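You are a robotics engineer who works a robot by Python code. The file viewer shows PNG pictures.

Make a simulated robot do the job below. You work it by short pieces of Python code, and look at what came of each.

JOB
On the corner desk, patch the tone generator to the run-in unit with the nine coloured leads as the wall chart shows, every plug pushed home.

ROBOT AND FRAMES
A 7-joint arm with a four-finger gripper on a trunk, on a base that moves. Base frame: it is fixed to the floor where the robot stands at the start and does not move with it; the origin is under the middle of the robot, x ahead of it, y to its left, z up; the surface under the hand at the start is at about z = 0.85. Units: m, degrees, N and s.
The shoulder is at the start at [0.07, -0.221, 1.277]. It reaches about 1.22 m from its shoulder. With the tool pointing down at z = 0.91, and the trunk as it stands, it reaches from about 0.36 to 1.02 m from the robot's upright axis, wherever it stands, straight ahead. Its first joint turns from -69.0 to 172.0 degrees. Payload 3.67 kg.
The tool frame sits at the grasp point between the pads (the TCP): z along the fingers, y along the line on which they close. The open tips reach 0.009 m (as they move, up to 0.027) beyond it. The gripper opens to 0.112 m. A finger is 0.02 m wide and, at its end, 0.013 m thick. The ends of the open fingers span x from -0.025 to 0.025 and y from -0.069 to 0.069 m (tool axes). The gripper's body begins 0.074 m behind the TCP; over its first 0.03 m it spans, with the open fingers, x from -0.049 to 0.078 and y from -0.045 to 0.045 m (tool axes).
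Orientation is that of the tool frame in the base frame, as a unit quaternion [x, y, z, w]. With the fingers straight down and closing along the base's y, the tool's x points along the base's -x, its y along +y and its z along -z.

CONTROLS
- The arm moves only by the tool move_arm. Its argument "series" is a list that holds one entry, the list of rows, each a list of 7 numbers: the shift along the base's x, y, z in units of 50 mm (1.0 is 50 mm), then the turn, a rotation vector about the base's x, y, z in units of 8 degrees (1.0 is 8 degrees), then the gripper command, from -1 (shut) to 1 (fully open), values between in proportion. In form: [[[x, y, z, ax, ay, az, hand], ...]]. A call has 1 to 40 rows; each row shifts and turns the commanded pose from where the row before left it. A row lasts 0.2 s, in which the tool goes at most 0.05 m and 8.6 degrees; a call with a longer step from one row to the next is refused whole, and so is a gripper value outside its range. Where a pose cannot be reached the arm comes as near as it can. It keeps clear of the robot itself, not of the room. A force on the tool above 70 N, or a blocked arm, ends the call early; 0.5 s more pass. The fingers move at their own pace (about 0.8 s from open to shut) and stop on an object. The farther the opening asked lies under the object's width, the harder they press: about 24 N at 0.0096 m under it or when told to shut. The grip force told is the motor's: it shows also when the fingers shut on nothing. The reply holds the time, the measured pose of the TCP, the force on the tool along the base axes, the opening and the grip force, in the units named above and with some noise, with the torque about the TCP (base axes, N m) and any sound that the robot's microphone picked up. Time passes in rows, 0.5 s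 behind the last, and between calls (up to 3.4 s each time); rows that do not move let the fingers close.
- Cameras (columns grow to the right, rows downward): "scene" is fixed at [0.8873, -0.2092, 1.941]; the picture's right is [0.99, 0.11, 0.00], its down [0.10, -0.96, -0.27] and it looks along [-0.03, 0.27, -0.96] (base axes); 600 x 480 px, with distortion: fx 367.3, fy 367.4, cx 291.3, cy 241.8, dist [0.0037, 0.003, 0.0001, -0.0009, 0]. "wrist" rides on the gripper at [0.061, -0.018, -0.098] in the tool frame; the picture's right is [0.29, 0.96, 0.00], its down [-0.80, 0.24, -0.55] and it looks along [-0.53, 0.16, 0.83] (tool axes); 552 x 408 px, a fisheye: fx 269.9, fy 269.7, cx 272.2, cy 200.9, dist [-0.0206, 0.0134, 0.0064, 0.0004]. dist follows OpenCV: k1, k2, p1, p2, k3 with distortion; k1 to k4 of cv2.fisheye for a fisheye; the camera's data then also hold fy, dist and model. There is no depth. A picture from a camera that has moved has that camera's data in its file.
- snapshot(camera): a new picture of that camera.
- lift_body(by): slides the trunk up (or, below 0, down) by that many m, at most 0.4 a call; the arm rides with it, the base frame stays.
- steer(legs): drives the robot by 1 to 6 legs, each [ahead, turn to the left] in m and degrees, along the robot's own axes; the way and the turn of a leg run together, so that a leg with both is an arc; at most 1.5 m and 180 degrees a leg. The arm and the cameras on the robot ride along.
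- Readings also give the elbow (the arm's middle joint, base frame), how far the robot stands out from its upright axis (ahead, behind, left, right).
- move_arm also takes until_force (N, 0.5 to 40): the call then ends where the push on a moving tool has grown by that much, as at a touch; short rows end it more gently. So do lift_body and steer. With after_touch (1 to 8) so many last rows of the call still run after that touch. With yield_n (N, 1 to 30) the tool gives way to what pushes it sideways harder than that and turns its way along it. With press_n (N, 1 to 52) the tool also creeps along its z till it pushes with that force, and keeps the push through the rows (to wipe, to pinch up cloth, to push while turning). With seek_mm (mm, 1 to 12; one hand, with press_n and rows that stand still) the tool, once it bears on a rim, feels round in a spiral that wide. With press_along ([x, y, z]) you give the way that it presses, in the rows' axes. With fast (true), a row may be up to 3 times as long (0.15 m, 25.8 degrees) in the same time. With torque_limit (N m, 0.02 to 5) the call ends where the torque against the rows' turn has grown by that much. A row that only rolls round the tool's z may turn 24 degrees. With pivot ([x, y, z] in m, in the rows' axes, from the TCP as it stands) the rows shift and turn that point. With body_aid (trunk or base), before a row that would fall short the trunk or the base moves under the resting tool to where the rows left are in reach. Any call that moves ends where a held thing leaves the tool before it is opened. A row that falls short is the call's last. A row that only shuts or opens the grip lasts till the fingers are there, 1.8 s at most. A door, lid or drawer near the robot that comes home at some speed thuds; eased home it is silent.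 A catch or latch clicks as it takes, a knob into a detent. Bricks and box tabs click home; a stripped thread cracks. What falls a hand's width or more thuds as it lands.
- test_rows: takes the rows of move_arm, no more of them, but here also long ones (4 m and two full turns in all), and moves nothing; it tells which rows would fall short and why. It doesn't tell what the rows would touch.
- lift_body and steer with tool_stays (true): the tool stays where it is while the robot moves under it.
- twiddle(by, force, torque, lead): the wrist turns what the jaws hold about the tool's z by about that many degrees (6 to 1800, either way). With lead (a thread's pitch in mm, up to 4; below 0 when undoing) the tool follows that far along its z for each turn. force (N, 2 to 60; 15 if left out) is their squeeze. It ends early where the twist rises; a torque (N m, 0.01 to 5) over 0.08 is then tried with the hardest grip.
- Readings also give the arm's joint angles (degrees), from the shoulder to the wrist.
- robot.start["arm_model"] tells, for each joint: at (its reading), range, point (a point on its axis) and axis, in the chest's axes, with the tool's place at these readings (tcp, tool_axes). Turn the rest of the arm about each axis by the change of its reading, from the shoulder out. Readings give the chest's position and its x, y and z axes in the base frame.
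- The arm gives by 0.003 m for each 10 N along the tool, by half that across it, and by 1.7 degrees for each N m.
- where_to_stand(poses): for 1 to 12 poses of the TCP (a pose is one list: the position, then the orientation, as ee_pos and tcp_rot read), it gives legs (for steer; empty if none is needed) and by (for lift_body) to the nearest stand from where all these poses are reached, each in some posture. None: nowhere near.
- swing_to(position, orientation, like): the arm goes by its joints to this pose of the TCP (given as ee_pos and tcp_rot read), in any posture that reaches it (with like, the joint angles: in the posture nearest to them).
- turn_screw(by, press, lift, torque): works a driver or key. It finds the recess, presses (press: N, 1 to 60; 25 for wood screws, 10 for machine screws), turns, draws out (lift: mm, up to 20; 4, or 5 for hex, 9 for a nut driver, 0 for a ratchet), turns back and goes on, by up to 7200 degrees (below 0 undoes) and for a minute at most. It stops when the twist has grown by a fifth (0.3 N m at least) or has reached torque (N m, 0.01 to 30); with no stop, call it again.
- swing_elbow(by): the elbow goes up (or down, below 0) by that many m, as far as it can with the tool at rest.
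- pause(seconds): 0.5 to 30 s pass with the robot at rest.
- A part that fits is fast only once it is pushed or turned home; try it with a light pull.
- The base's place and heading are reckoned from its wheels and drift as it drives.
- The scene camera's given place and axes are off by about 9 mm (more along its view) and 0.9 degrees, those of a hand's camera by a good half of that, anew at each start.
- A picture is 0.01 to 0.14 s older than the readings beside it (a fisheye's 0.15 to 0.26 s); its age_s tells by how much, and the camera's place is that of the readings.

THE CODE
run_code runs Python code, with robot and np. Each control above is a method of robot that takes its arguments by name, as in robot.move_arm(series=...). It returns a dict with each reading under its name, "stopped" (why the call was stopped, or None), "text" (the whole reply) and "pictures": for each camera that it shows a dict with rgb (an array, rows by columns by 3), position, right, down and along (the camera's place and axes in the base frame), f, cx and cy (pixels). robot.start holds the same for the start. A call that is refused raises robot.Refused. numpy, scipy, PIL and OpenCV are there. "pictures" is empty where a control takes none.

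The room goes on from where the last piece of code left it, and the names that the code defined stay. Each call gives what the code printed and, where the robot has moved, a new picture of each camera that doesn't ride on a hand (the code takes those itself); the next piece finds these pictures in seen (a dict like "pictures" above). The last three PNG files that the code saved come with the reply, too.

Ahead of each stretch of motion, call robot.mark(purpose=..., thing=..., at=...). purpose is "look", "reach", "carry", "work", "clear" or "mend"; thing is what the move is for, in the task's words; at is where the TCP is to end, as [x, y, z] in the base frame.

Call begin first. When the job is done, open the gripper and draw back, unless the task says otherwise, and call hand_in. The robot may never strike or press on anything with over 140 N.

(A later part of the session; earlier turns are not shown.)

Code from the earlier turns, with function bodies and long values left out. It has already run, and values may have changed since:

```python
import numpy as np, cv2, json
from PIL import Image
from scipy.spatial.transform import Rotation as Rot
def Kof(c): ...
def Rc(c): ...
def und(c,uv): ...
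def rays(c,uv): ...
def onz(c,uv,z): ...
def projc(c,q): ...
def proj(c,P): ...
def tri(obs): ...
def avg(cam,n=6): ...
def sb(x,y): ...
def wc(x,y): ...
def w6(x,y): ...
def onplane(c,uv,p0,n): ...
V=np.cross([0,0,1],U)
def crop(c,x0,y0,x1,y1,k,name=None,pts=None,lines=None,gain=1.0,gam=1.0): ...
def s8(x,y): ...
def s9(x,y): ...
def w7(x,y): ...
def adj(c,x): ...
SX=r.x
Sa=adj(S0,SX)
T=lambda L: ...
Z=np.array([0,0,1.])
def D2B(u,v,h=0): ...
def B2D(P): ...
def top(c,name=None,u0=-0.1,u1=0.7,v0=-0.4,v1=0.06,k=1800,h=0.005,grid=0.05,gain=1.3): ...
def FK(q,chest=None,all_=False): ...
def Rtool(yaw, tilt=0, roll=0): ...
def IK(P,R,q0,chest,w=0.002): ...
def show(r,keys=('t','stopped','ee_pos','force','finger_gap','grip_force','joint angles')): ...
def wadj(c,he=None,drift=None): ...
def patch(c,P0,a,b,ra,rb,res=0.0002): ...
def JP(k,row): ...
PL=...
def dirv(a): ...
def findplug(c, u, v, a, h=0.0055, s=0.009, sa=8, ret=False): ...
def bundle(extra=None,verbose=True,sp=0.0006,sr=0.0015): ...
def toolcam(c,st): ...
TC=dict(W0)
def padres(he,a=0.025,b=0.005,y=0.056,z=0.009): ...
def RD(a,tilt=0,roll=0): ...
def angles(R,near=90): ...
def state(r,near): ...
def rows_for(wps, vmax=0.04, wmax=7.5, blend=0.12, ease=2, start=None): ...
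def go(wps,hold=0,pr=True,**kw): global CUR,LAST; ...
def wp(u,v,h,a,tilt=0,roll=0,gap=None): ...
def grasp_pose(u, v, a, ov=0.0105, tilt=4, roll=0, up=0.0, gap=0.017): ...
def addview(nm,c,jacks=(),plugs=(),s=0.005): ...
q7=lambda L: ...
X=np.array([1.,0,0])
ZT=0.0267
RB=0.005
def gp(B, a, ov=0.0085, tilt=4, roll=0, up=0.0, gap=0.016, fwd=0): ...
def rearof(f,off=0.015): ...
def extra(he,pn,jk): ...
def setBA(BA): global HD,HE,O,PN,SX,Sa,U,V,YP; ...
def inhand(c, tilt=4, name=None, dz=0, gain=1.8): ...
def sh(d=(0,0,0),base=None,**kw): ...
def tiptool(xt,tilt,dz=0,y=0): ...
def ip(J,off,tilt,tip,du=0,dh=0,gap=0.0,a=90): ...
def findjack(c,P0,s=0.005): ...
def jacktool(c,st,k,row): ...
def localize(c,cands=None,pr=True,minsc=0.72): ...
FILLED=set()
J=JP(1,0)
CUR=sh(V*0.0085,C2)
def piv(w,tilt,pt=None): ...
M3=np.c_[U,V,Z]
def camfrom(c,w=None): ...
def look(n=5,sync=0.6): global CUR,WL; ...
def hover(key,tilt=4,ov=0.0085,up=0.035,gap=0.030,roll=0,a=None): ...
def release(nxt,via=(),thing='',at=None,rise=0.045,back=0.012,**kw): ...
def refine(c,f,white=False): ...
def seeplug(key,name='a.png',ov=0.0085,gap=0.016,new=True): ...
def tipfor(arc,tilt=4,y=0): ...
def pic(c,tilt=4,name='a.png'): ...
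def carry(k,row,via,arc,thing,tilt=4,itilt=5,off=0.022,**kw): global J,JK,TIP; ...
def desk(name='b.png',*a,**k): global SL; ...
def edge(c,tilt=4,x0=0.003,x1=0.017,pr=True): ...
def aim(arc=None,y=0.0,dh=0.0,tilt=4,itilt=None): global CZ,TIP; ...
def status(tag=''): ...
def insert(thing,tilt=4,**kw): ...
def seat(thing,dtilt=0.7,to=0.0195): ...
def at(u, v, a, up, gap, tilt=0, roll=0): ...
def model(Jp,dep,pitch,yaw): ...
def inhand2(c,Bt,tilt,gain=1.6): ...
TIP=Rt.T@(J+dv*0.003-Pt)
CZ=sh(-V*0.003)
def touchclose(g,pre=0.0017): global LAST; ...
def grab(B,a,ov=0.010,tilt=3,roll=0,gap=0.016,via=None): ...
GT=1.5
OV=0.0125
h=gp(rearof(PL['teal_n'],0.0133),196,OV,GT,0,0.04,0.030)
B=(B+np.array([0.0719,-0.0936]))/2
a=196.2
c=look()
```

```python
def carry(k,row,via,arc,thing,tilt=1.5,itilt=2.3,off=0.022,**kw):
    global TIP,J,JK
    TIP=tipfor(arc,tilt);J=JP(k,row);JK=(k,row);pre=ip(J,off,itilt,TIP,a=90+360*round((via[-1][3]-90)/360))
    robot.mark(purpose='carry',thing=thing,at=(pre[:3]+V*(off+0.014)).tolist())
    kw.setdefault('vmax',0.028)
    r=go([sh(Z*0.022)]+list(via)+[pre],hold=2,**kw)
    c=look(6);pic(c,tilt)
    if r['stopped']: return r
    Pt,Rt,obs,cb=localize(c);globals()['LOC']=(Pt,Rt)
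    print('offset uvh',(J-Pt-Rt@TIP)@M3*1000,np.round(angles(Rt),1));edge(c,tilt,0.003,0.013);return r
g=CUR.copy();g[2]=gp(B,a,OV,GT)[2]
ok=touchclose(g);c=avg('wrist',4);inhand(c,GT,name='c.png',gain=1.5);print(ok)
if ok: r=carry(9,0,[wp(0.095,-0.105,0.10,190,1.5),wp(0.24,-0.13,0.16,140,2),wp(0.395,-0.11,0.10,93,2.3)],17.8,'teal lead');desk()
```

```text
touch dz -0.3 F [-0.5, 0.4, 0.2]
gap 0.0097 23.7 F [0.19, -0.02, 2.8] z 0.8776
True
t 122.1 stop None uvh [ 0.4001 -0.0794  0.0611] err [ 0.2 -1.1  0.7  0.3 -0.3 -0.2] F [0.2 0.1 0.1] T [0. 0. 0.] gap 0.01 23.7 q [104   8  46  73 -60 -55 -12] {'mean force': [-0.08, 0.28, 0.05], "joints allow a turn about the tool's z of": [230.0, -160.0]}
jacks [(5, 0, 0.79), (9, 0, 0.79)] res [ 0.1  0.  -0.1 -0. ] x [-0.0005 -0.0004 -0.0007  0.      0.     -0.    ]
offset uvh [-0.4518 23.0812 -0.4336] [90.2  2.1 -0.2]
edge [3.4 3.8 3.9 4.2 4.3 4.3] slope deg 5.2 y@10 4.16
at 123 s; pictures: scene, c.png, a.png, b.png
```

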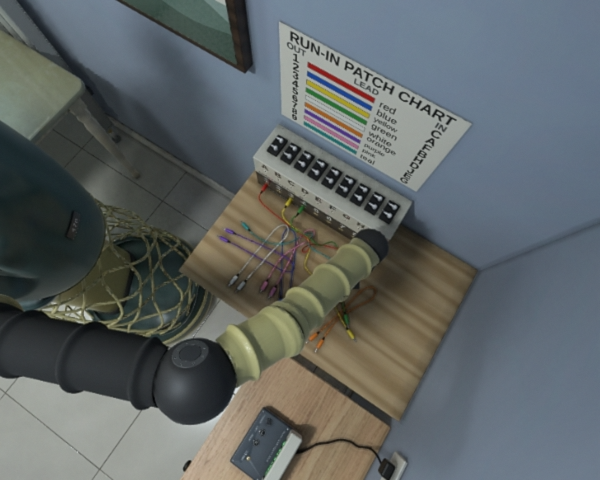

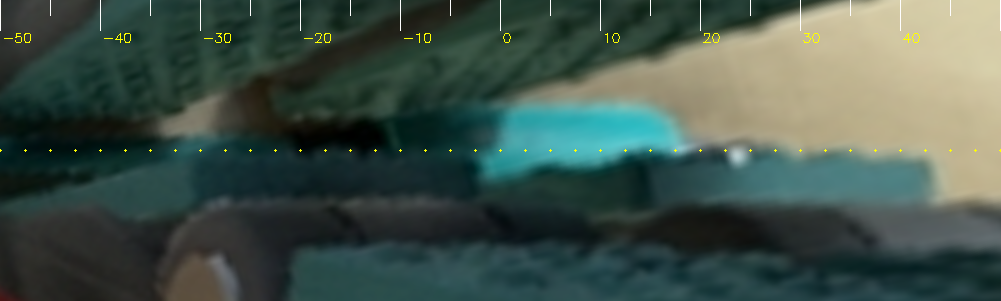

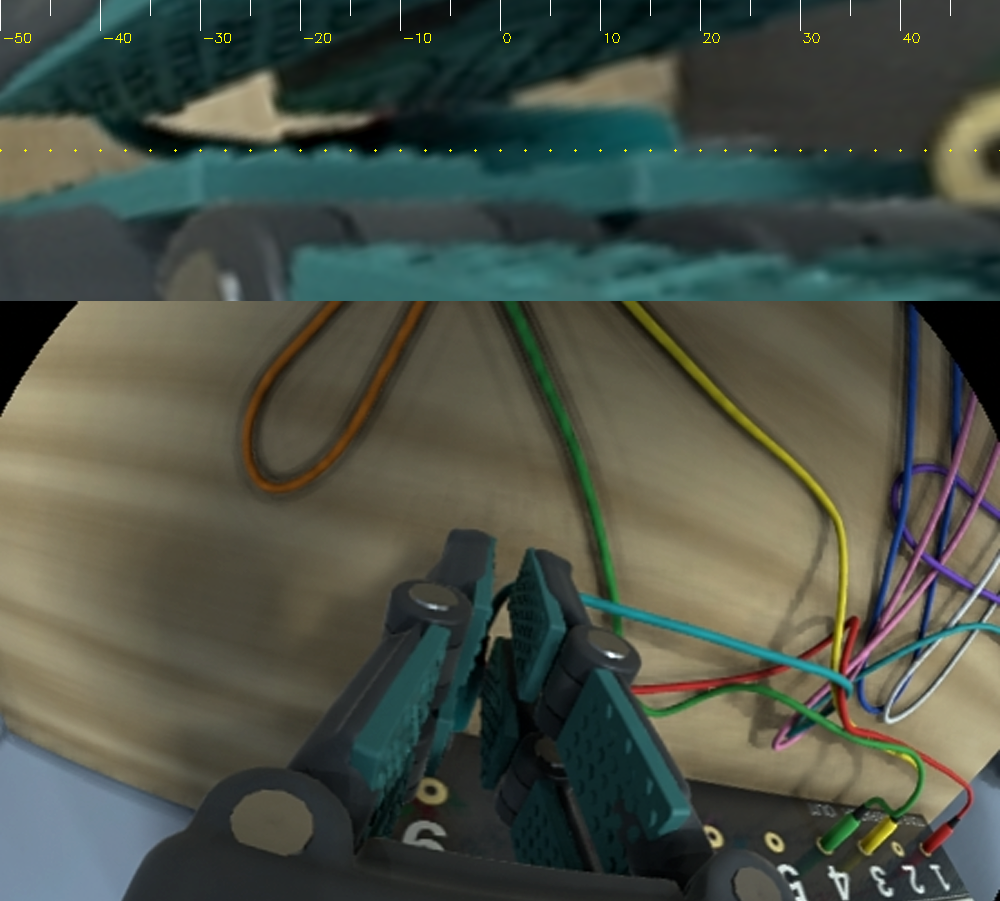

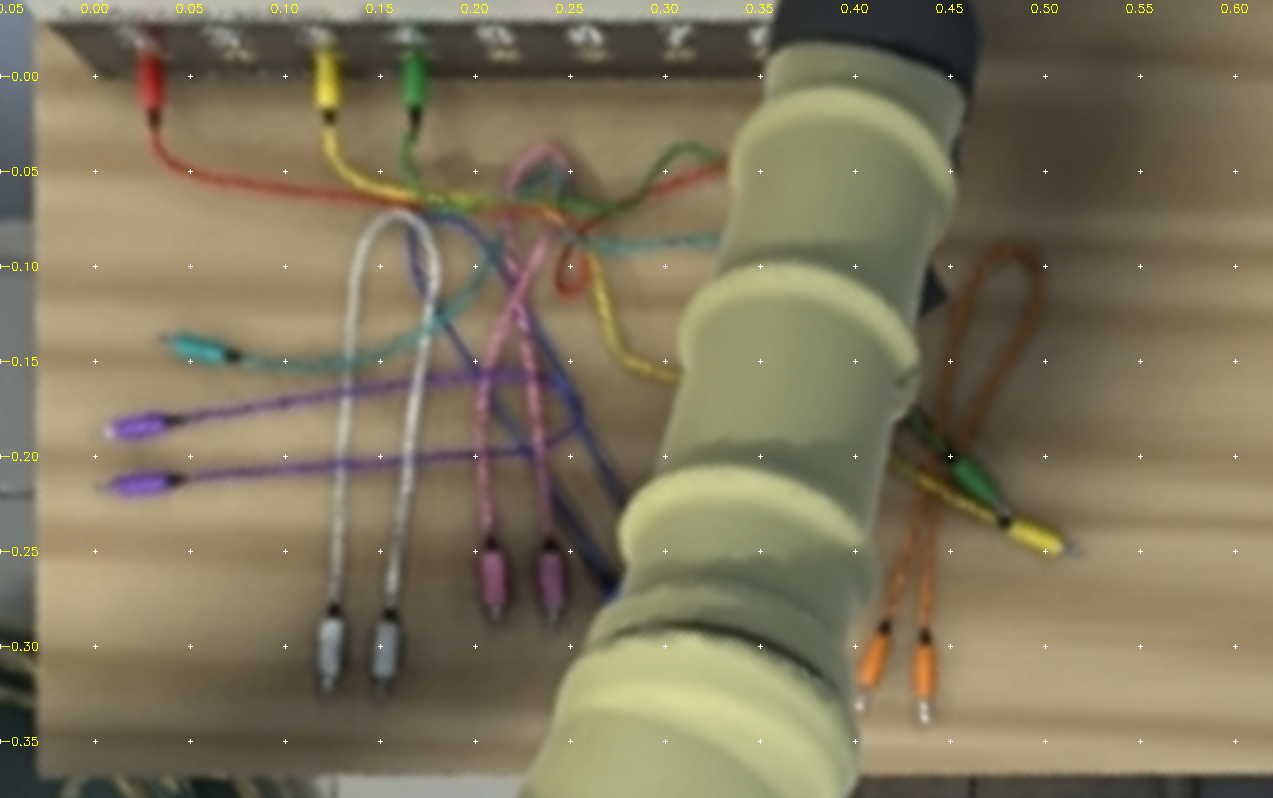

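```python
def insert(thing,tilt=1.5,dtilt=3.0,y=0.0,dh=0.0,approach=True,**kw):
    global LOC
    if approach:
        robot.mark(purpose='work',thing=thing,at=(CZ[:3]+V*0.014).tolist())
        r=go([sh(-V*0.010,CZ),sh(-V*0.0045,CZ)],vmax=0.008,ease=1,hold=2,pr=False)
        c=avg('wrist',5);Pt,Rt,obs,cb=localize(c,pr=False)
        if len(obs)>=2:
            e=(J+Z*dh-Pt-Rt@TIP)@M3;print('second look',(e*1000).round(1),len(obs));e[1]-=0.0045;CZ[:3]+=M3@np.clip(e*0.8,-0.002,0.002)
        inhand(c,tilt,name='c.png',gain=1.6)
    r=go([sh(-V*0.002,CZ),sh(V*0.006,CZ)],vmax=0.002,ease=0,blend=0,until_force=5.5,hold=0,pr=False)
    if r['stopped'] or r['finger_gap']<0.009:
        dep=(CUR[:3]-CZ[:3])@V;CUR[:]=sh(V*dep,CZ);print('stopped at',round(dep*1000,1),'F',np.array(r['force'])@M3,r['finger_gap'],r['stopped']);c,d=status();inhand(c,tilt,name='b.png',gain=1.6);return False
    print('in 6mm F',(np.array(r['force'])@M3).round(1),r['finger_gap'])
    ok=seat(thing,dtilt=dtilt,**kw);inhand(WL,tilt,name='b.png',gain=1.6);return ok
def seat(thing,dtilt=3.0,to=0.0195):
    w=sh(V*to,CZ);w1=sh(V*0.012,CZ)
    r=go(([piv(w1,w1[4]+dtilt*0.7)] if (CUR[:3]-CZ[:3])@V<0.008 else [])+[piv(w,w[4]+dtilt)],vmax=0.002,ease=0,blend=0,hold=2,pr=False)
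    F=np.array(r['mean force'])@M3;T=np.array(r['ft_torque'])@M3;print('push F',F.round(1),'T',T.round(2),'heard',r.get('heard'),'gap',r['finger_gap']);heard=r.get('heard')
    c,d=status('pushed')
    if not heard or F[1]>-2: print('CHECK');return False
    r=go([sh(V*(F[1]*0.00036-0.0014))],vmax=0.0025,ease=0,hold=2,pr=False);F=np.array(r['mean force'])@M3;print('pull F',F.round(1),'heard',r.get('heard'))
    c,d2=status('pulled');ok=F[1]>1.2 and not r.get('heard')
    if ok:FILLED.add(JK)
    return ok
GRIPPT=tiptool(-0.006,1.5)
aim(17.9,y=-0.0003,tilt=1.5);ok=insert('teal lead');print(ok)
```

```text
second look [-0.   3.6  0.5] 2
in 6mm F [-1.6 -1.9 -0.7] 0.0096
push F [-1.2 -9.9 -0.4] T [-0.28  0.07  0.04] heard snap gap 0.0096
pushed tip-jack [ 0.  14.7  0.8] 2
pull F [-1.5  1.6 -1.9] heard None
pulled tip-jack [-0.6 15.6  0.8] 2
True
at 129 s; pictures: scene, c.png, b.png
```

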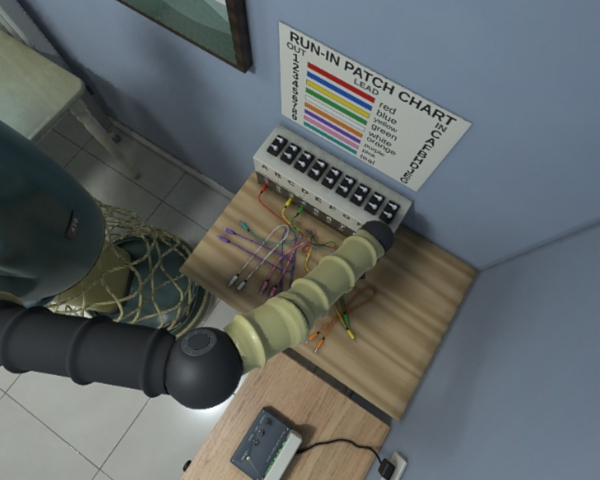

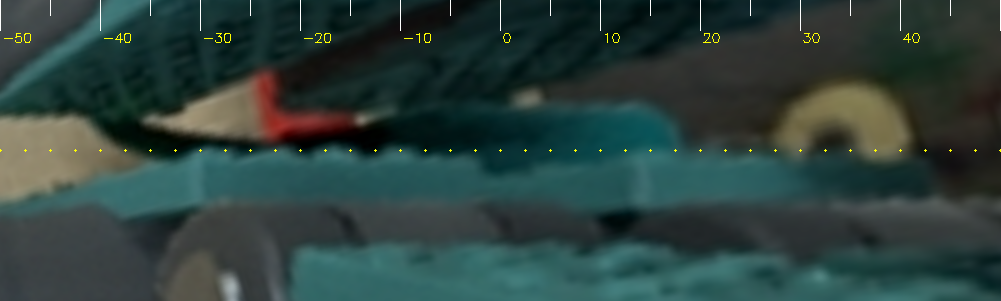

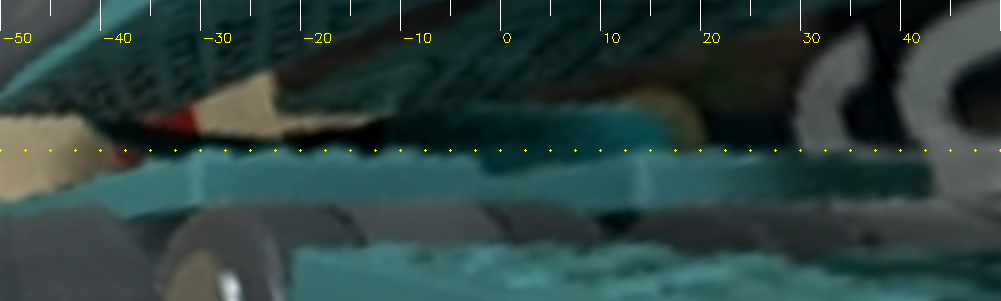

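```python
def hov(key,a=None,up=0.035,gap=0.030,tilt=None,ov=None,roll=0):
    u,v,aa=PL[key];aa=aa if a is None else a
    return gp(rearof((u,v,aa),0.0133),aa,OV if ov is None else ov,GT if tilt is None else tilt,roll,up,gap)
def test(wps,**kw):
    rows,S=rows_for(wps,**kw)
    while len(rows)>40: kw['vmax']=kw.get('vmax',0.04)*1.3;kw['wmax']=kw.get('wmax',7.5)*1.3;rows,S=rows_for(wps,**kw)
    return robot.test_rows(series=[rows])['text']
desk('b.png',-0.05,0.45,-0.36,0.04,2200)
for k,s in dict(white_l=(0.124,-0.3,266),white_r=(0.153,-0.302,266)).items():
    PL[k]=findplug(SL,*s,h=RB)[:3];print(k,PL[k])
for a in(-94.5,265.5):
    h=hov('white_r',a);print(a,test([sh(Z*0.045-V*0.012),wp(0.33,-0.15,0.13,90+(a-90)*0.35),h,hov('white_r',a,up=0)]))
```

```text
white_l (np.float64(0.12336265146014276), np.float64(-0.30023812705860436), np.float64(266.1353583198569))
white_r (np.float64(0.15279279370734603), np.float64(-0.3018534850204822), np.float64(264.2065423074606))
-94.5 every row is in reach
265.5 every row is in reach
at 129 s; pictures: scene, b.png
```

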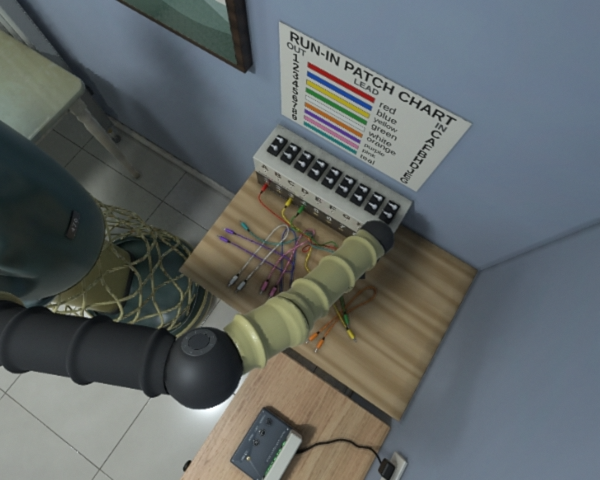

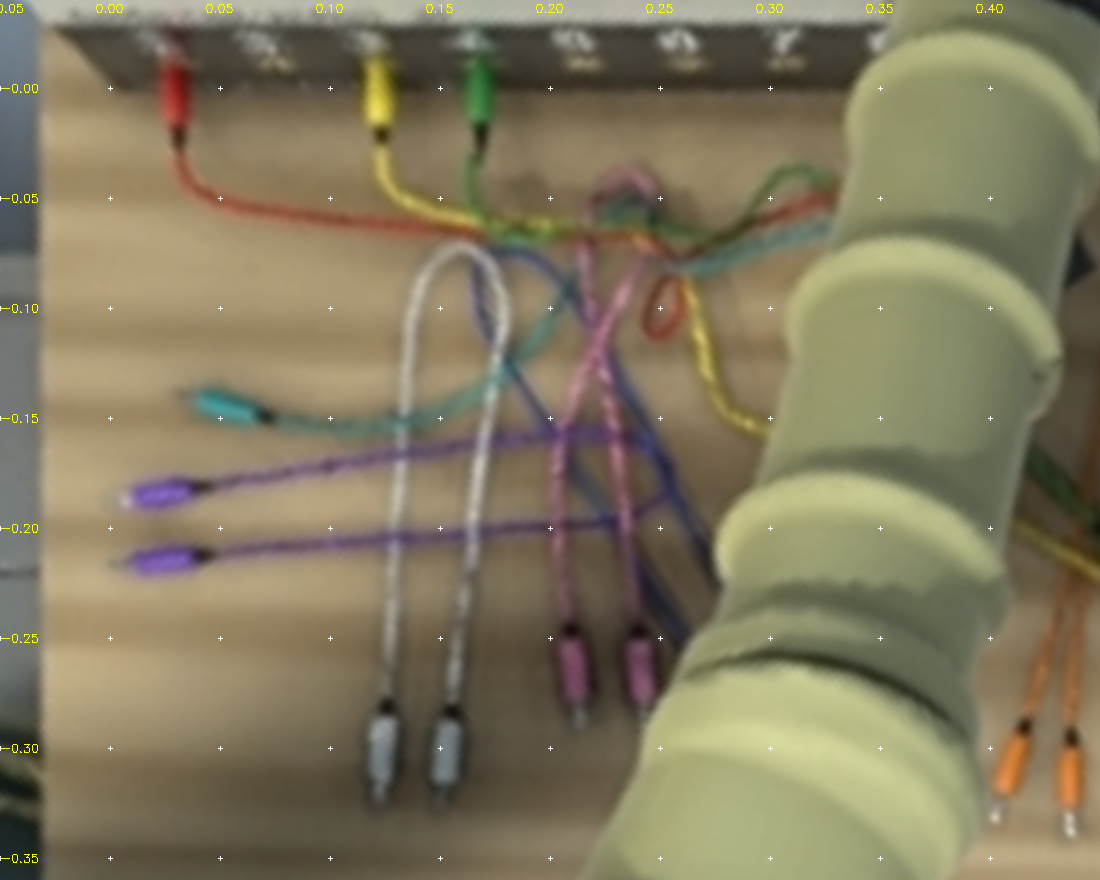

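```python
h=hov('white_r',265)
r=release(h,[wp(0.35,-0.14,0.125,130,2,0,0.03),wp(0.18,-0.26,0.10,250,1.5,0,0.03)],('teal lead','white lead'),at=hov('white_r',265,up=0)[:3],vmax=0.04,hold=2)
B,a=seeplug('white_r',ov=OV);desk('b.png',0.15,0.6,-0.36,0.04,2400)
```

```text
t 136.4 stop None uvh [ 0.1564 -0.2753  0.0639] err [ 1.3  0.2  1.6 -0.2 -0.1 -0.1] F [-0.9 -0.  -0.1] T [-0.02  0.01 -0.01] gap 0.0296 0.0 q [ 107   26   53  122  -91  -58 -147] {'mean force': [0.19, 0.05, -0.02], "joints allow a turn about the tool's z of": [320.0, -20.0]}
white_r B [ 0.152  -0.2864] a 264.7 sleeve 10.4 expected [ 0.1541 -0.2886] 264.2
at 136 s; pictures: scene, a.png, b.png
```

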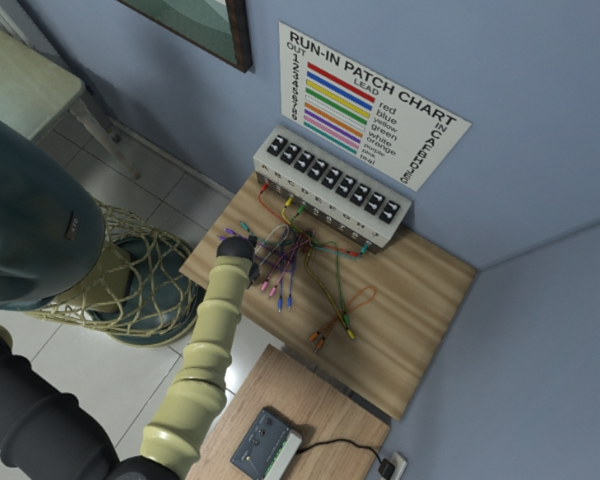

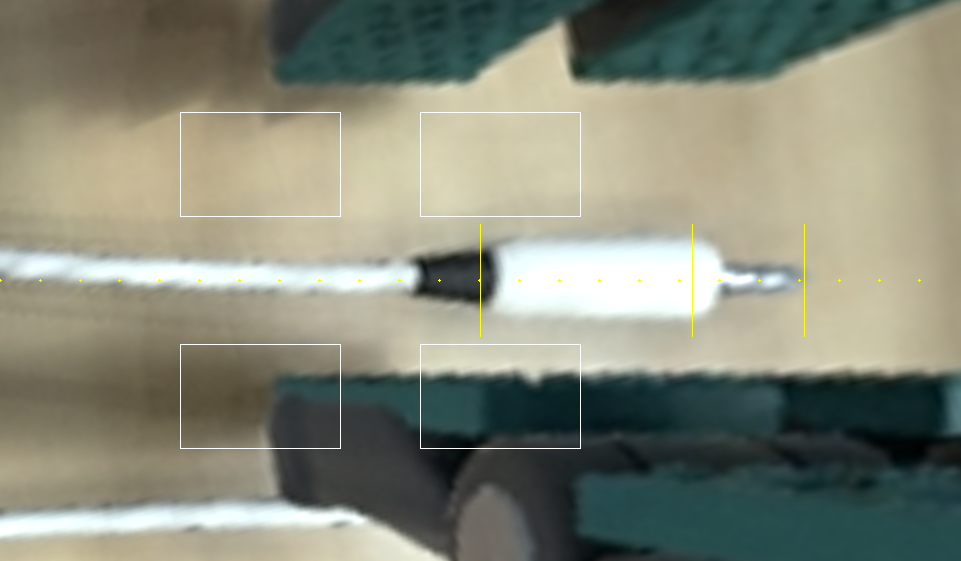

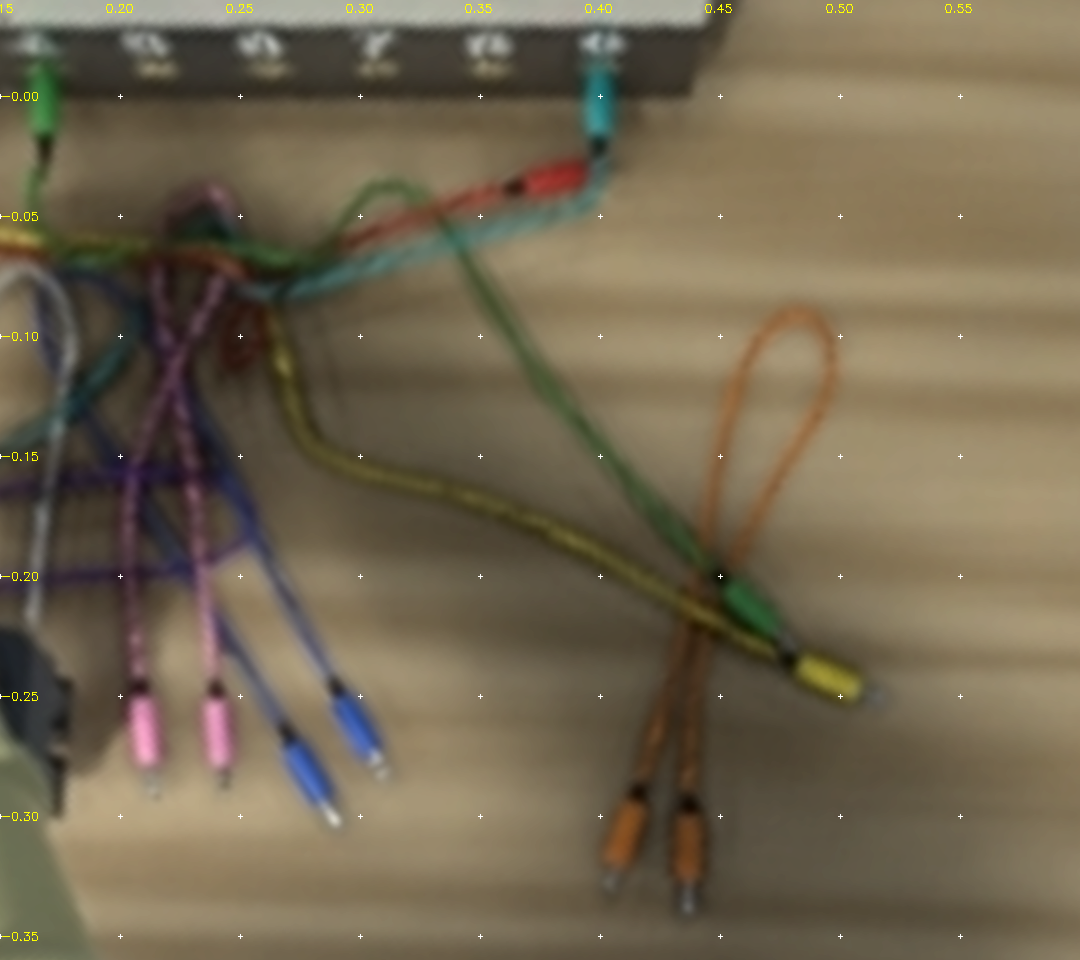

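```python
def grab(B,a,ov=None,tilt=None,roll=0,gap=0.016,via=None):
    ov=OV if ov is None else ov;tilt=GT if tilt is None else tilt
    r=go((via or [gp(B,a,ov,tilt,roll,0.016,gap)])+[gp(B,a,ov,tilt,roll,0.004,gap)],vmax=0.012,ease=1,pr=False)
    ok=touchclose(gp(B,a,ov,tilt,roll,0,gap));c=avg('wrist',4);inhand(c,tilt,name='c.png',gain=1.3);return ok
ok=grab(B,a)
if ok: r=carry(5,0,[wp(0.16,-0.25,0.10,245,1.5),wp(0.19,-0.17,0.135,170,2),wp(0.218,-0.11,0.10,96,2.3)],17.8,'white lead')
```

```text
touch dz -0.4 F [-0.3, 0.2, 1.2]
gap 0.0099 23.4 F [-0.42, -1.6, 2.98] z 0.8764
t 146.1 stop None uvh [ 0.2205 -0.0788  0.0617] err [ 0.5 -0.6  1.3  0.1  0.1 -0.1] F [-0.2 -0.8 -0.8] T [0.   0.   0.02] gap 0.0097 23.9 q [109   5  48  94 -69 -48  12] {'mean force': [-0.08, -0.1, -0.06], "joints allow a turn about the tool's z of": [200.0, -180.0]}
jacks [(2, 0, 0.78), (5, 0, 0.78), (7, 0, 0.79), (8, 0, 0.77)] res [-0.2  0.1  0.2 -0.1  0.   0.1 -0.1  0. ] x [-0.      0.0009  0.0006 -0.0001 -0.0008  0.0001]
offset uvh [-0.8717 22.2268  0.1436] [89.8  2.2 -0.1]
edge [6.1 6.5 6.5 5.2 5.1 5.1] slope deg -8.6 y@10 5.45
at 146 s; pictures: scene, c.png, a.png
```

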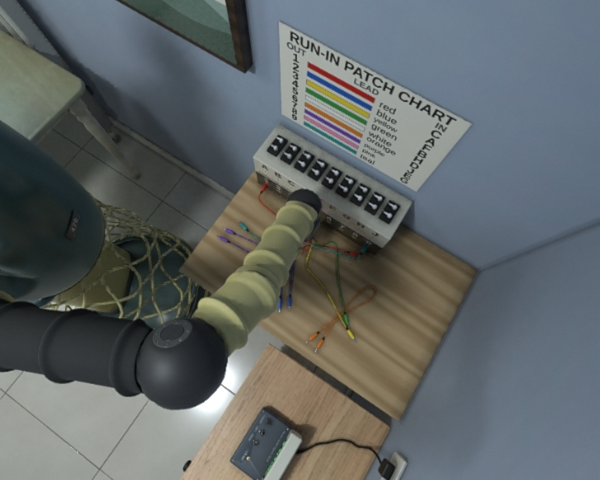

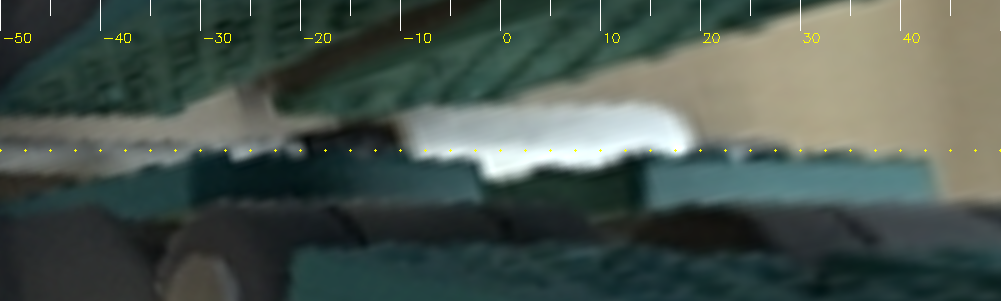

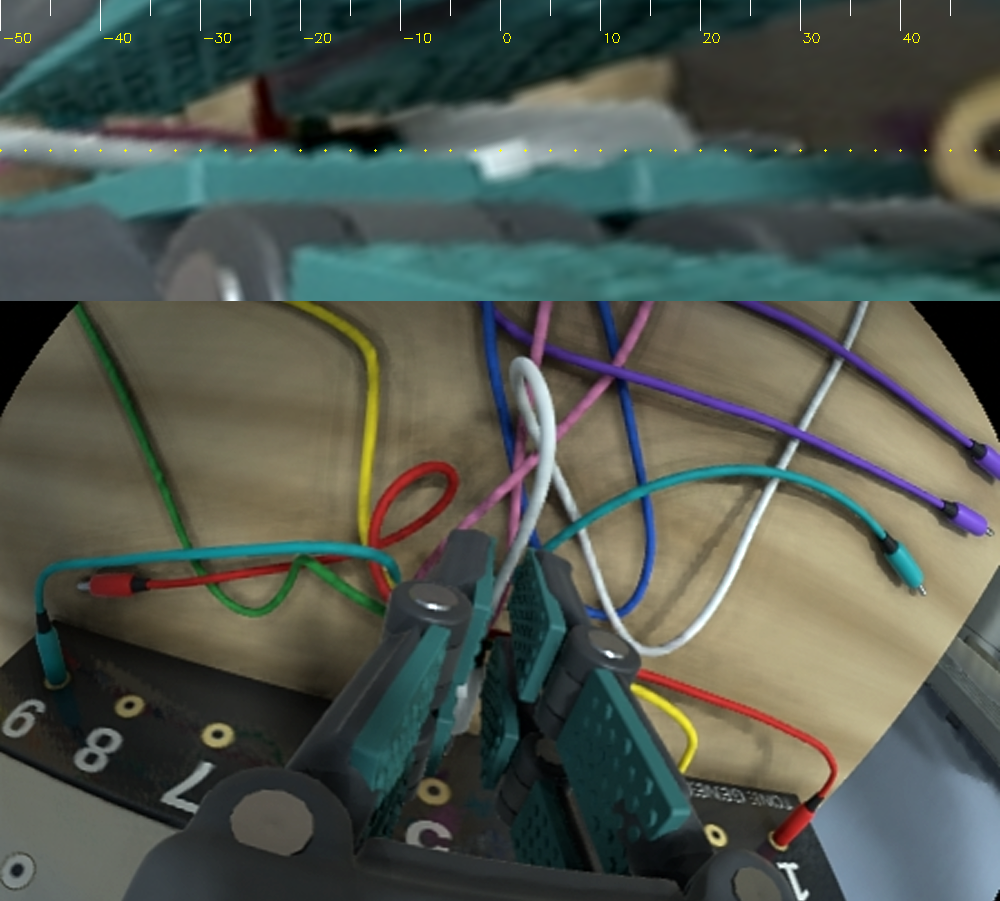

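```python
aim(18.7,y=-0.0002,tilt=1.5);ok=insert('white lead');print(ok)
```

```text
second look [-0.2  4.6  0.2] 4
in 6mm F [ 1.5 -2.2  1.1] 0.0094
push F [ -0.5 -12.9   1.5] T [-0.29 -0.03 -0.01] heard snap gap 0.0094
pushed tip-jack [-0.  14.8  1.3] 5
pull F [ 2.4  0.8 -0.4] heard None
pulled tip-jack [-0.3 14.7  1.7] 5
False
at 152 s; pictures: scene, c.png, b.png
```

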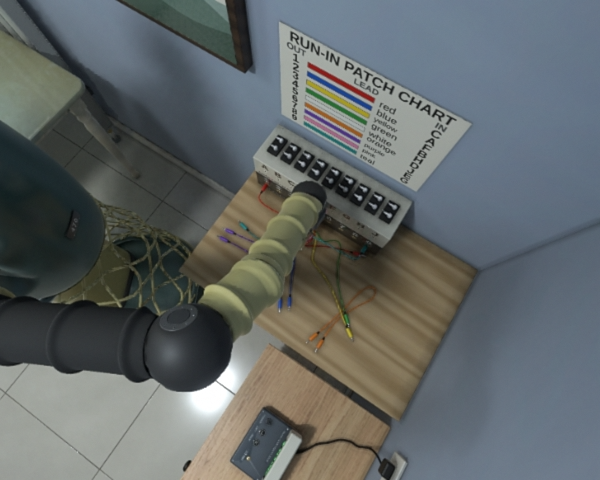

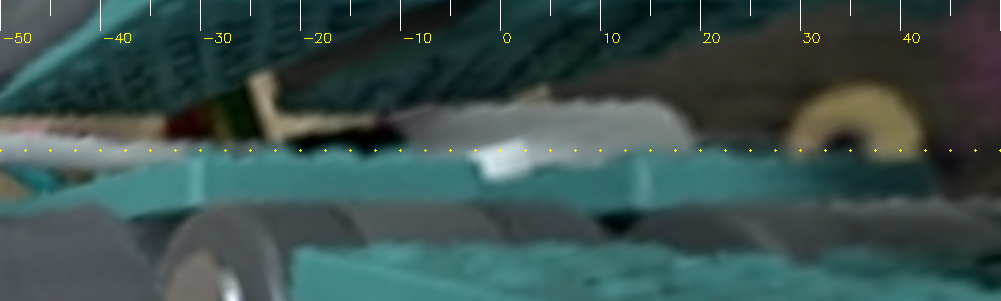

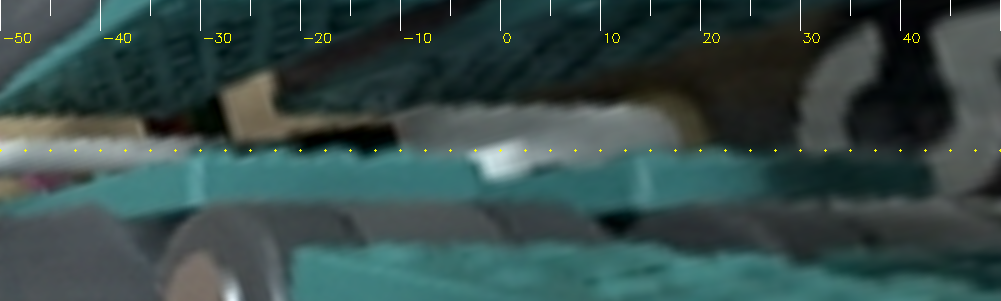

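```python
r=go([sh(-V*0.0009)],vmax=0.002,ease=0,hold=2,pr=False);print(np.array(r['mean force'])@M3,r.get('heard'));status();FILLED.add((5,0))
def seat(thing,dtilt=3.0,to=0.0195):
    w=sh(V*to,CZ);w1=sh(V*0.012,CZ)
    r=go(([piv(w1,w1[4]+dtilt*0.7)] if (CUR[:3]-CZ[:3])@V<0.008 else [])+[piv(w,w[4]+dtilt)],vmax=0.002,ease=0,blend=0,hold=2,pr=False)
    F=np.array(r['mean force'])@M3;T=np.array(r['ft_torque'])@M3;print('push F',F.round(1),'T',T.round(2),'heard',r.get('heard'),'gap',r['finger_gap']);heard=r.get('heard')
    c,d=status('pushed')
    if not heard or F[1]>-2: print('CHECK');return False
    r=go([sh(V*(F[1]*0.00038-0.0019))],vmax=0.0025,ease=0,hold=2,pr=False);F=np.array(r['mean force'])@M3;print('pull F',F.round(1),'heard',r.get('heard'))
    c,d2=status('pulled');ok=F[1]>1.2 and not r.get('heard')
    if ok:FILLED.add(JK)
    return ok
def gp(B,a,ov=0.0085,tilt=4,roll=0,up=0.0,gap=0.016,fwd=0,side=0):
    R=RD(a,tilt,roll);low=min((R@[x,y,ZT])[2] for x in(-.025,.025) for y in(-.018,.018))
    h=-low;xb=-0.025+ov;zb=(RB-h-R[2,0]*xb)/R[2,2]
    return np.r_[D2B(B[0],B[1],RB+up)-R@[xb,0,zb]+dirv(a)*fwd+dirv(a+90)*side,a,tilt,roll,gap]
desk('b.png',0.2,0.5,-0.16,0.04,4000)
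PL['red']=findplug(SL,0.381,-0.034,12,h=RB,s=0.004)[:3];print(PL['red'])
Br=rearof(PL['red'],0.0133);ar=PL['red'][2]
h=gp(Br,ar,0.016,0,10,0.058,0.026,side=-0.010);print(B2D(h[:3]))
r=release(h,[wp(0.26,-0.095,0.125,70,3,3,0.026)],('white lead','red lead'),at=gp(Br,ar,0.016,0,10)[:3],vmax=0.03,hold=2)
WR=camfrom(look());top(WR,'a.png',0.29,0.45,-0.11,0.02,6000,RB,0.01);crop(WR,0,0,552,320,2,'c.png',gain=1.3);0
```

```text
[1.7216 2.2091 0.37  ] None
 tip-jack [-0.3 14.7  1.8] 5
(np.float64(0.38413272688835953), np.float64(-0.029491065431743117), np.float64(21.732679760291475))
[ 0.3687 -0.051   0.0874]
t 157.3 stop None uvh [ 0.3701 -0.0515  0.0885] err [ 1.4 -0.5  1.1 -0.2 -0.3 -0.1] F [-0.6  0.4 -0.4] T [-0.05 -0.01 -0.03] gap 0.0254 0.0 q [108   7  45  76 -50 -48  52] {'mean force': [-0.06, -0.08, -0.19], "joints allow a turn about the tool's z of": [160.0, -230.0]}
at 157 s; pictures: scene, b.png, a.png, c.png
```

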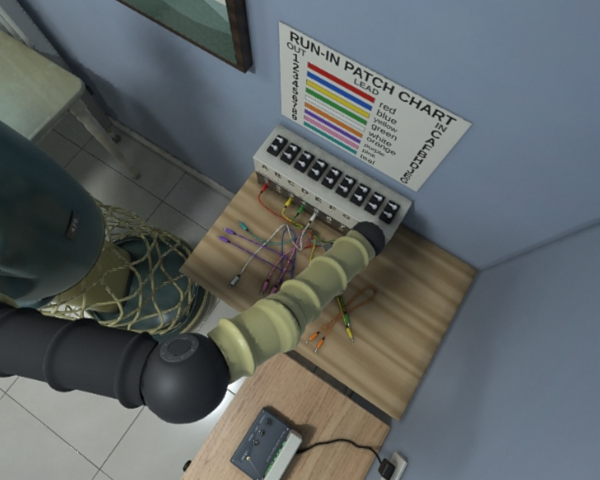

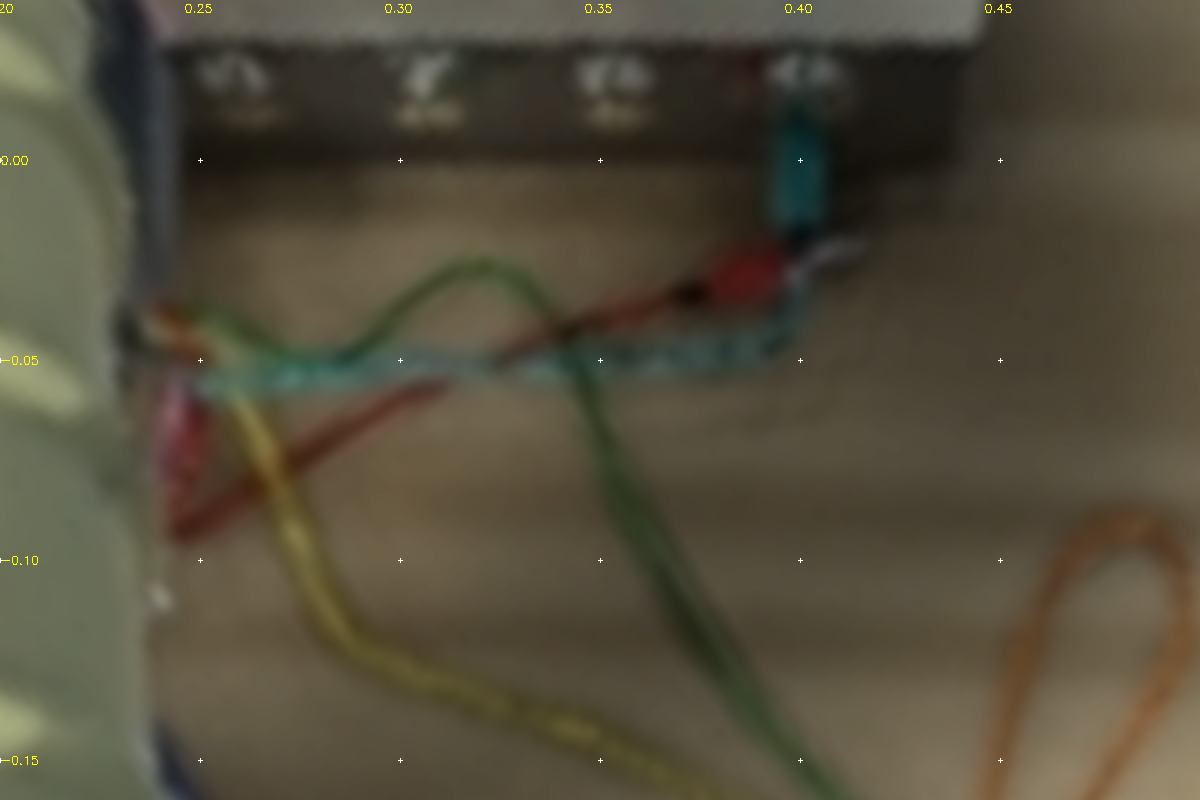

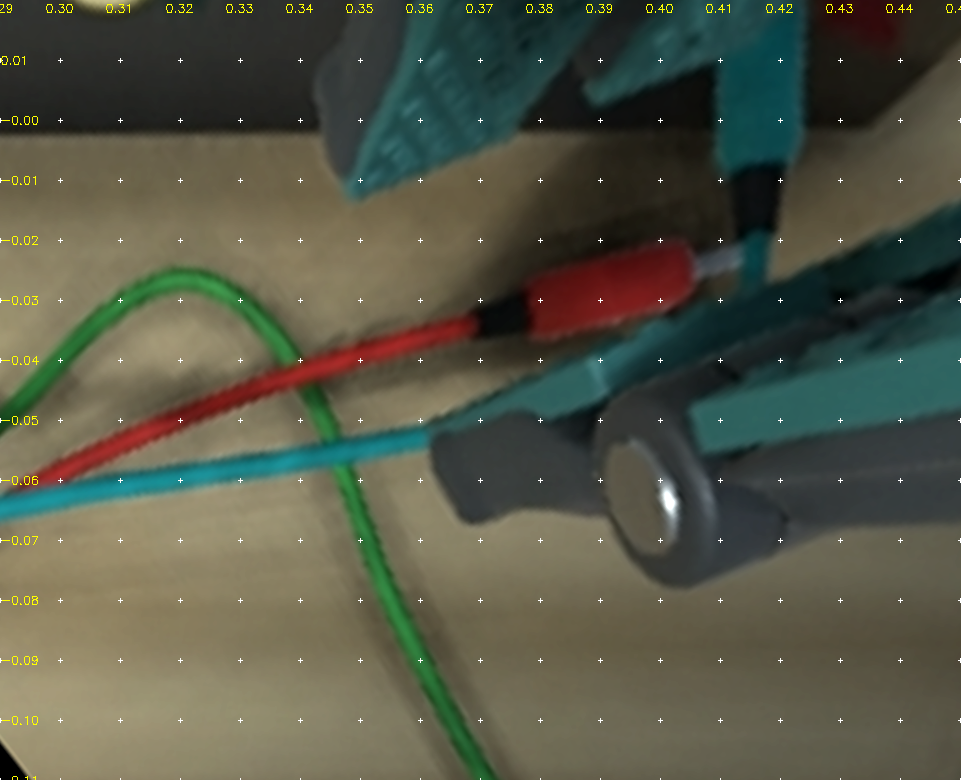

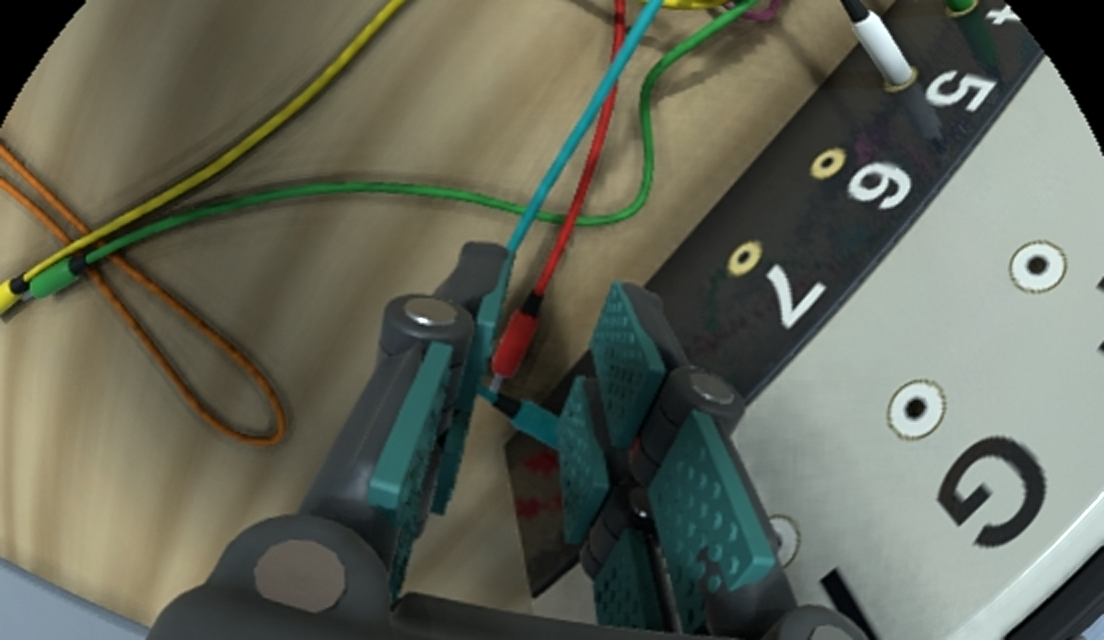

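```python
c=wadj(TC)
for xp in(0.028,0.032,0.036):
    print(xp);print(onplane(c,[wc(185,593),wc(140,660),wc(82,785),wc(885,680),wc(912,715),wc(948,812),wc(600,632),wc(215,575),wc(300,514),wc(835,607)],X*xp,X)*1000)
S=avg('scene',8);Sx=adj(S,SX)
print(onz(Sx,[(370,235)],1.0))
# hand as seen at the start, enlarged, with candidate outlines
Rt=Rot.from_quat(robot.start['tcp_rot']).as_matrix();pt=np.array(robot.start['ee_pos'])+[0.001,0.0,0]
T=lambda L:proj(Sa,pt+np.array(L)@Rt.T)
ln=[T([[-.032,-.038,z],[.032,-.038,z]]) for z in(-.08,-.10,-.12,-.14)]+[T([[-.025,-.069,.009],[.025,-.069,.009]]),T([[-.027,-.068,-.037],[.027,-.068,-.037]])]
crop(Sa,145,125,215,210,12,'a.png',lines=ln,gain=2.2,gam=.8)
top(WR,'b.png',0.2,0.4,-0.16,0.0,5000,RB,0.01);0
```

```text
0.028
[[ 28.     -36.0233 -82.3095]
 [ 28.     -36.9369 -89.0905]
 [ 28.     -37.1022 -99.2652]
 [ 28.      31.8006 -81.3019]
 [ 28.      34.0754 -86.1349]
 [ 28.      33.9816 -97.9646]
 [ 28.      -2.0552 -76.7306]
 [ 28.     -34.3634 -79.7536]
 [ 28.     -29.7163 -70.8311]
 [ 28.      28.3016 -70.906 ]]
0.032
[[ 32.     -34.1187 -84.4401]
 [ 32.     -34.9339 -90.4904]
 [ 32.     -35.0814 -99.5687]
 [ 32.      26.3971 -83.541 ]
 [ 32.      28.4268 -87.8532]
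 [ 32.      28.343  -98.4082]
 [ 32.      -3.8107 -79.4623]
 [ 32.     -32.6376 -82.1595]
 [ 32.     -28.4913 -74.1985]
 [ 32.      23.275  -74.2653]]
0.036
[[ 36.     -32.2141 -86.5706]
 [ 36.     -32.9309 -91.8902]
 [ 36.     -33.0605 -99.8723]
 [ 36.      20.9935 -85.7801]
 [ 36.      22.7781 -89.5716]
 [ 36.      22.7045 -98.8519]
 [ 36.      -5.5663 -82.194 ]
 [ 36.     -30.9119 -84.5655]
 [ 36.     -27.2663 -77.5658]
 [ 36.      18.2485 -77.6246]]
[[1.0739 0.104  1.    ]]
at 157 s; pictures: a.png, b.png
```

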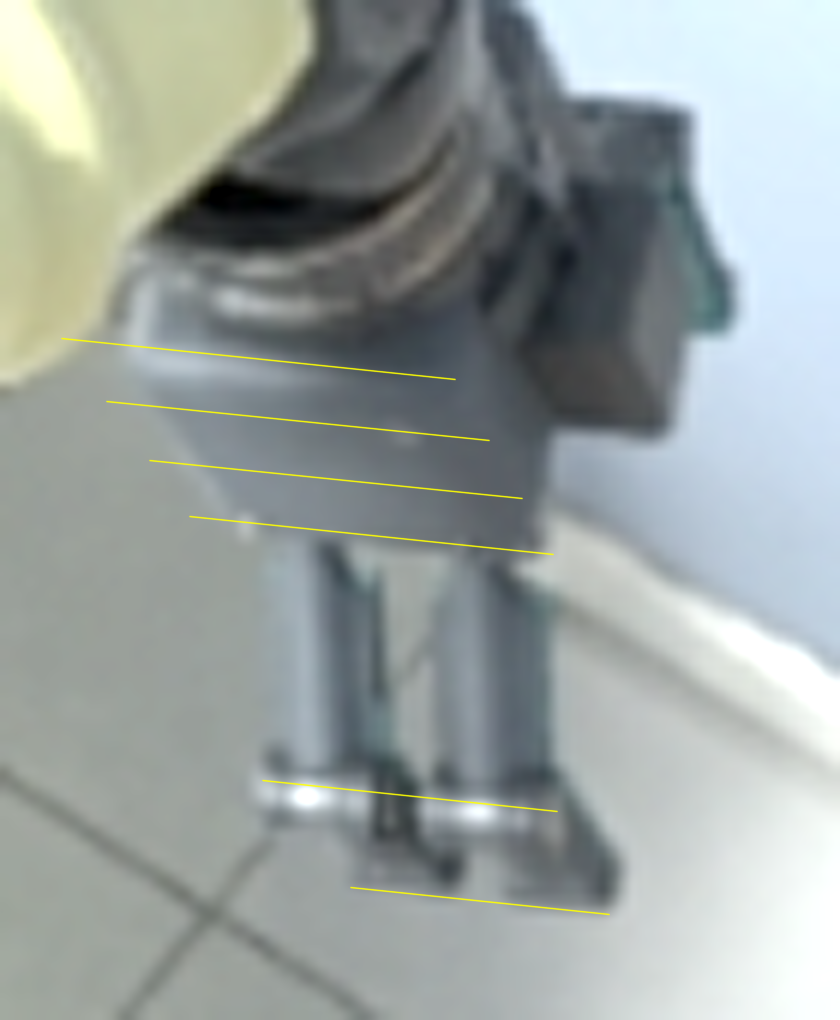

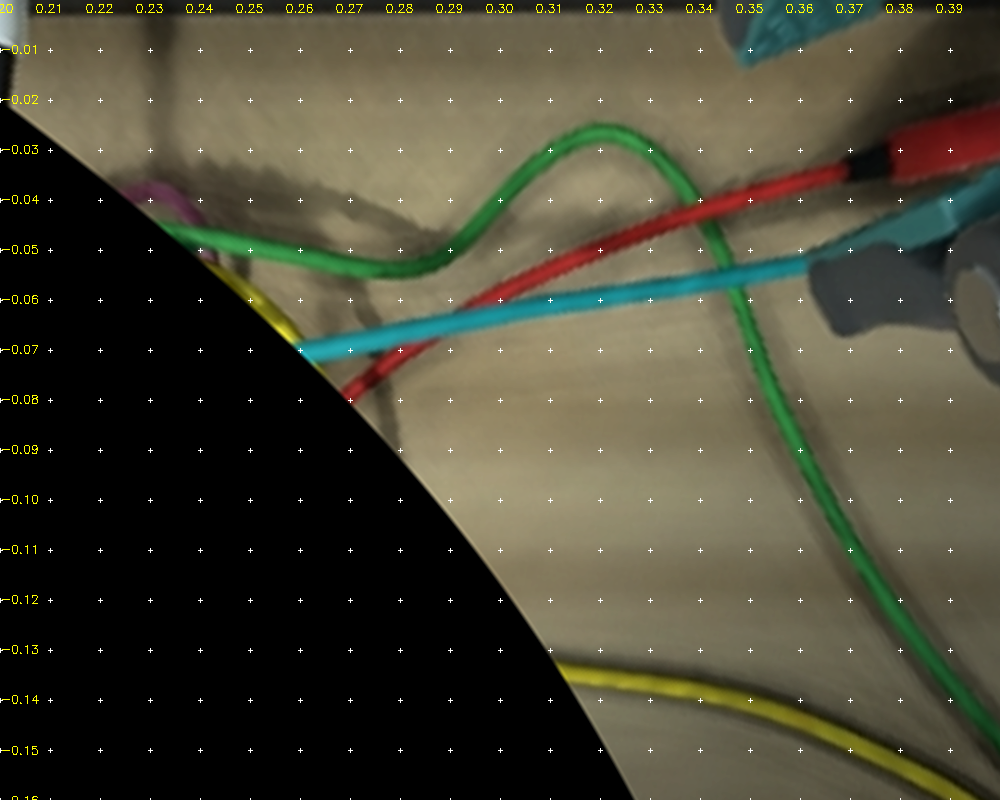

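```python
f=findplug(WR,0.391,-0.029,15,h=RB,s=0.004);B,a,ln=refine(WR,f);print(f,B,a,ln)
B=np.array([0.3768,-0.0328]);a=13.5
G=lambda up,ov=0.016,gap=0.016,side=0:gp(B,a,ov,-1,9,up,gap,side=side)
r=go([G(0.046,gap=0.014,side=0.003)],vmax=0.012,ease=1,pr=False)
r=go([G(0.02,gap=0.014,side=0.003),G(0.013),G(0.004)],vmax=0.005,ease=0,until_force=4)
r=go([G(0.003,ov=0.0145)],vmax=0.004,ease=0,hold=2) if not r['stopped'] else r
c=look();im=inhand(c,0,dz=0.005,gain=1.6);o=crop(c,130,60,430,300,10/3,gain=1.5);Image.fromarray(np.vstack([im[:,:1000],o[:,:1000]])).save('a.png')
```

```text
(np.float64(0.39163231900133477), np.float64(-0.02836017534641862), np.float64(15.118268368211217), np.float64(0.7306211469254229)) [ 0.3765 -0.0321] 14.908755145616372 9.79999999999994
t 160.9 stop stopped in row 9: the force on the tool changed by as much as was asked; the commanded pose now lies on the row's line, as far along as the tool got uvh [ 0.371  -0.0385  0.0386] err [ 1.7  0.1  5.   0.3 -0.2 -0. ] F [-0.   0.7  0.7] T [ 0.01 -0.02  0.  ] gap 0.0151 0.0 q [104   4  42  72 -48 -45  59] {"joints allow a turn about the tool's z of": [160.0, -240.0], 'stopped in row 9': "the force on the tool changed by as much as was asked; the commanded pose now lies on the row's line, as far along as the tool got"}
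at 161 s; pictures: scene, a.png
```

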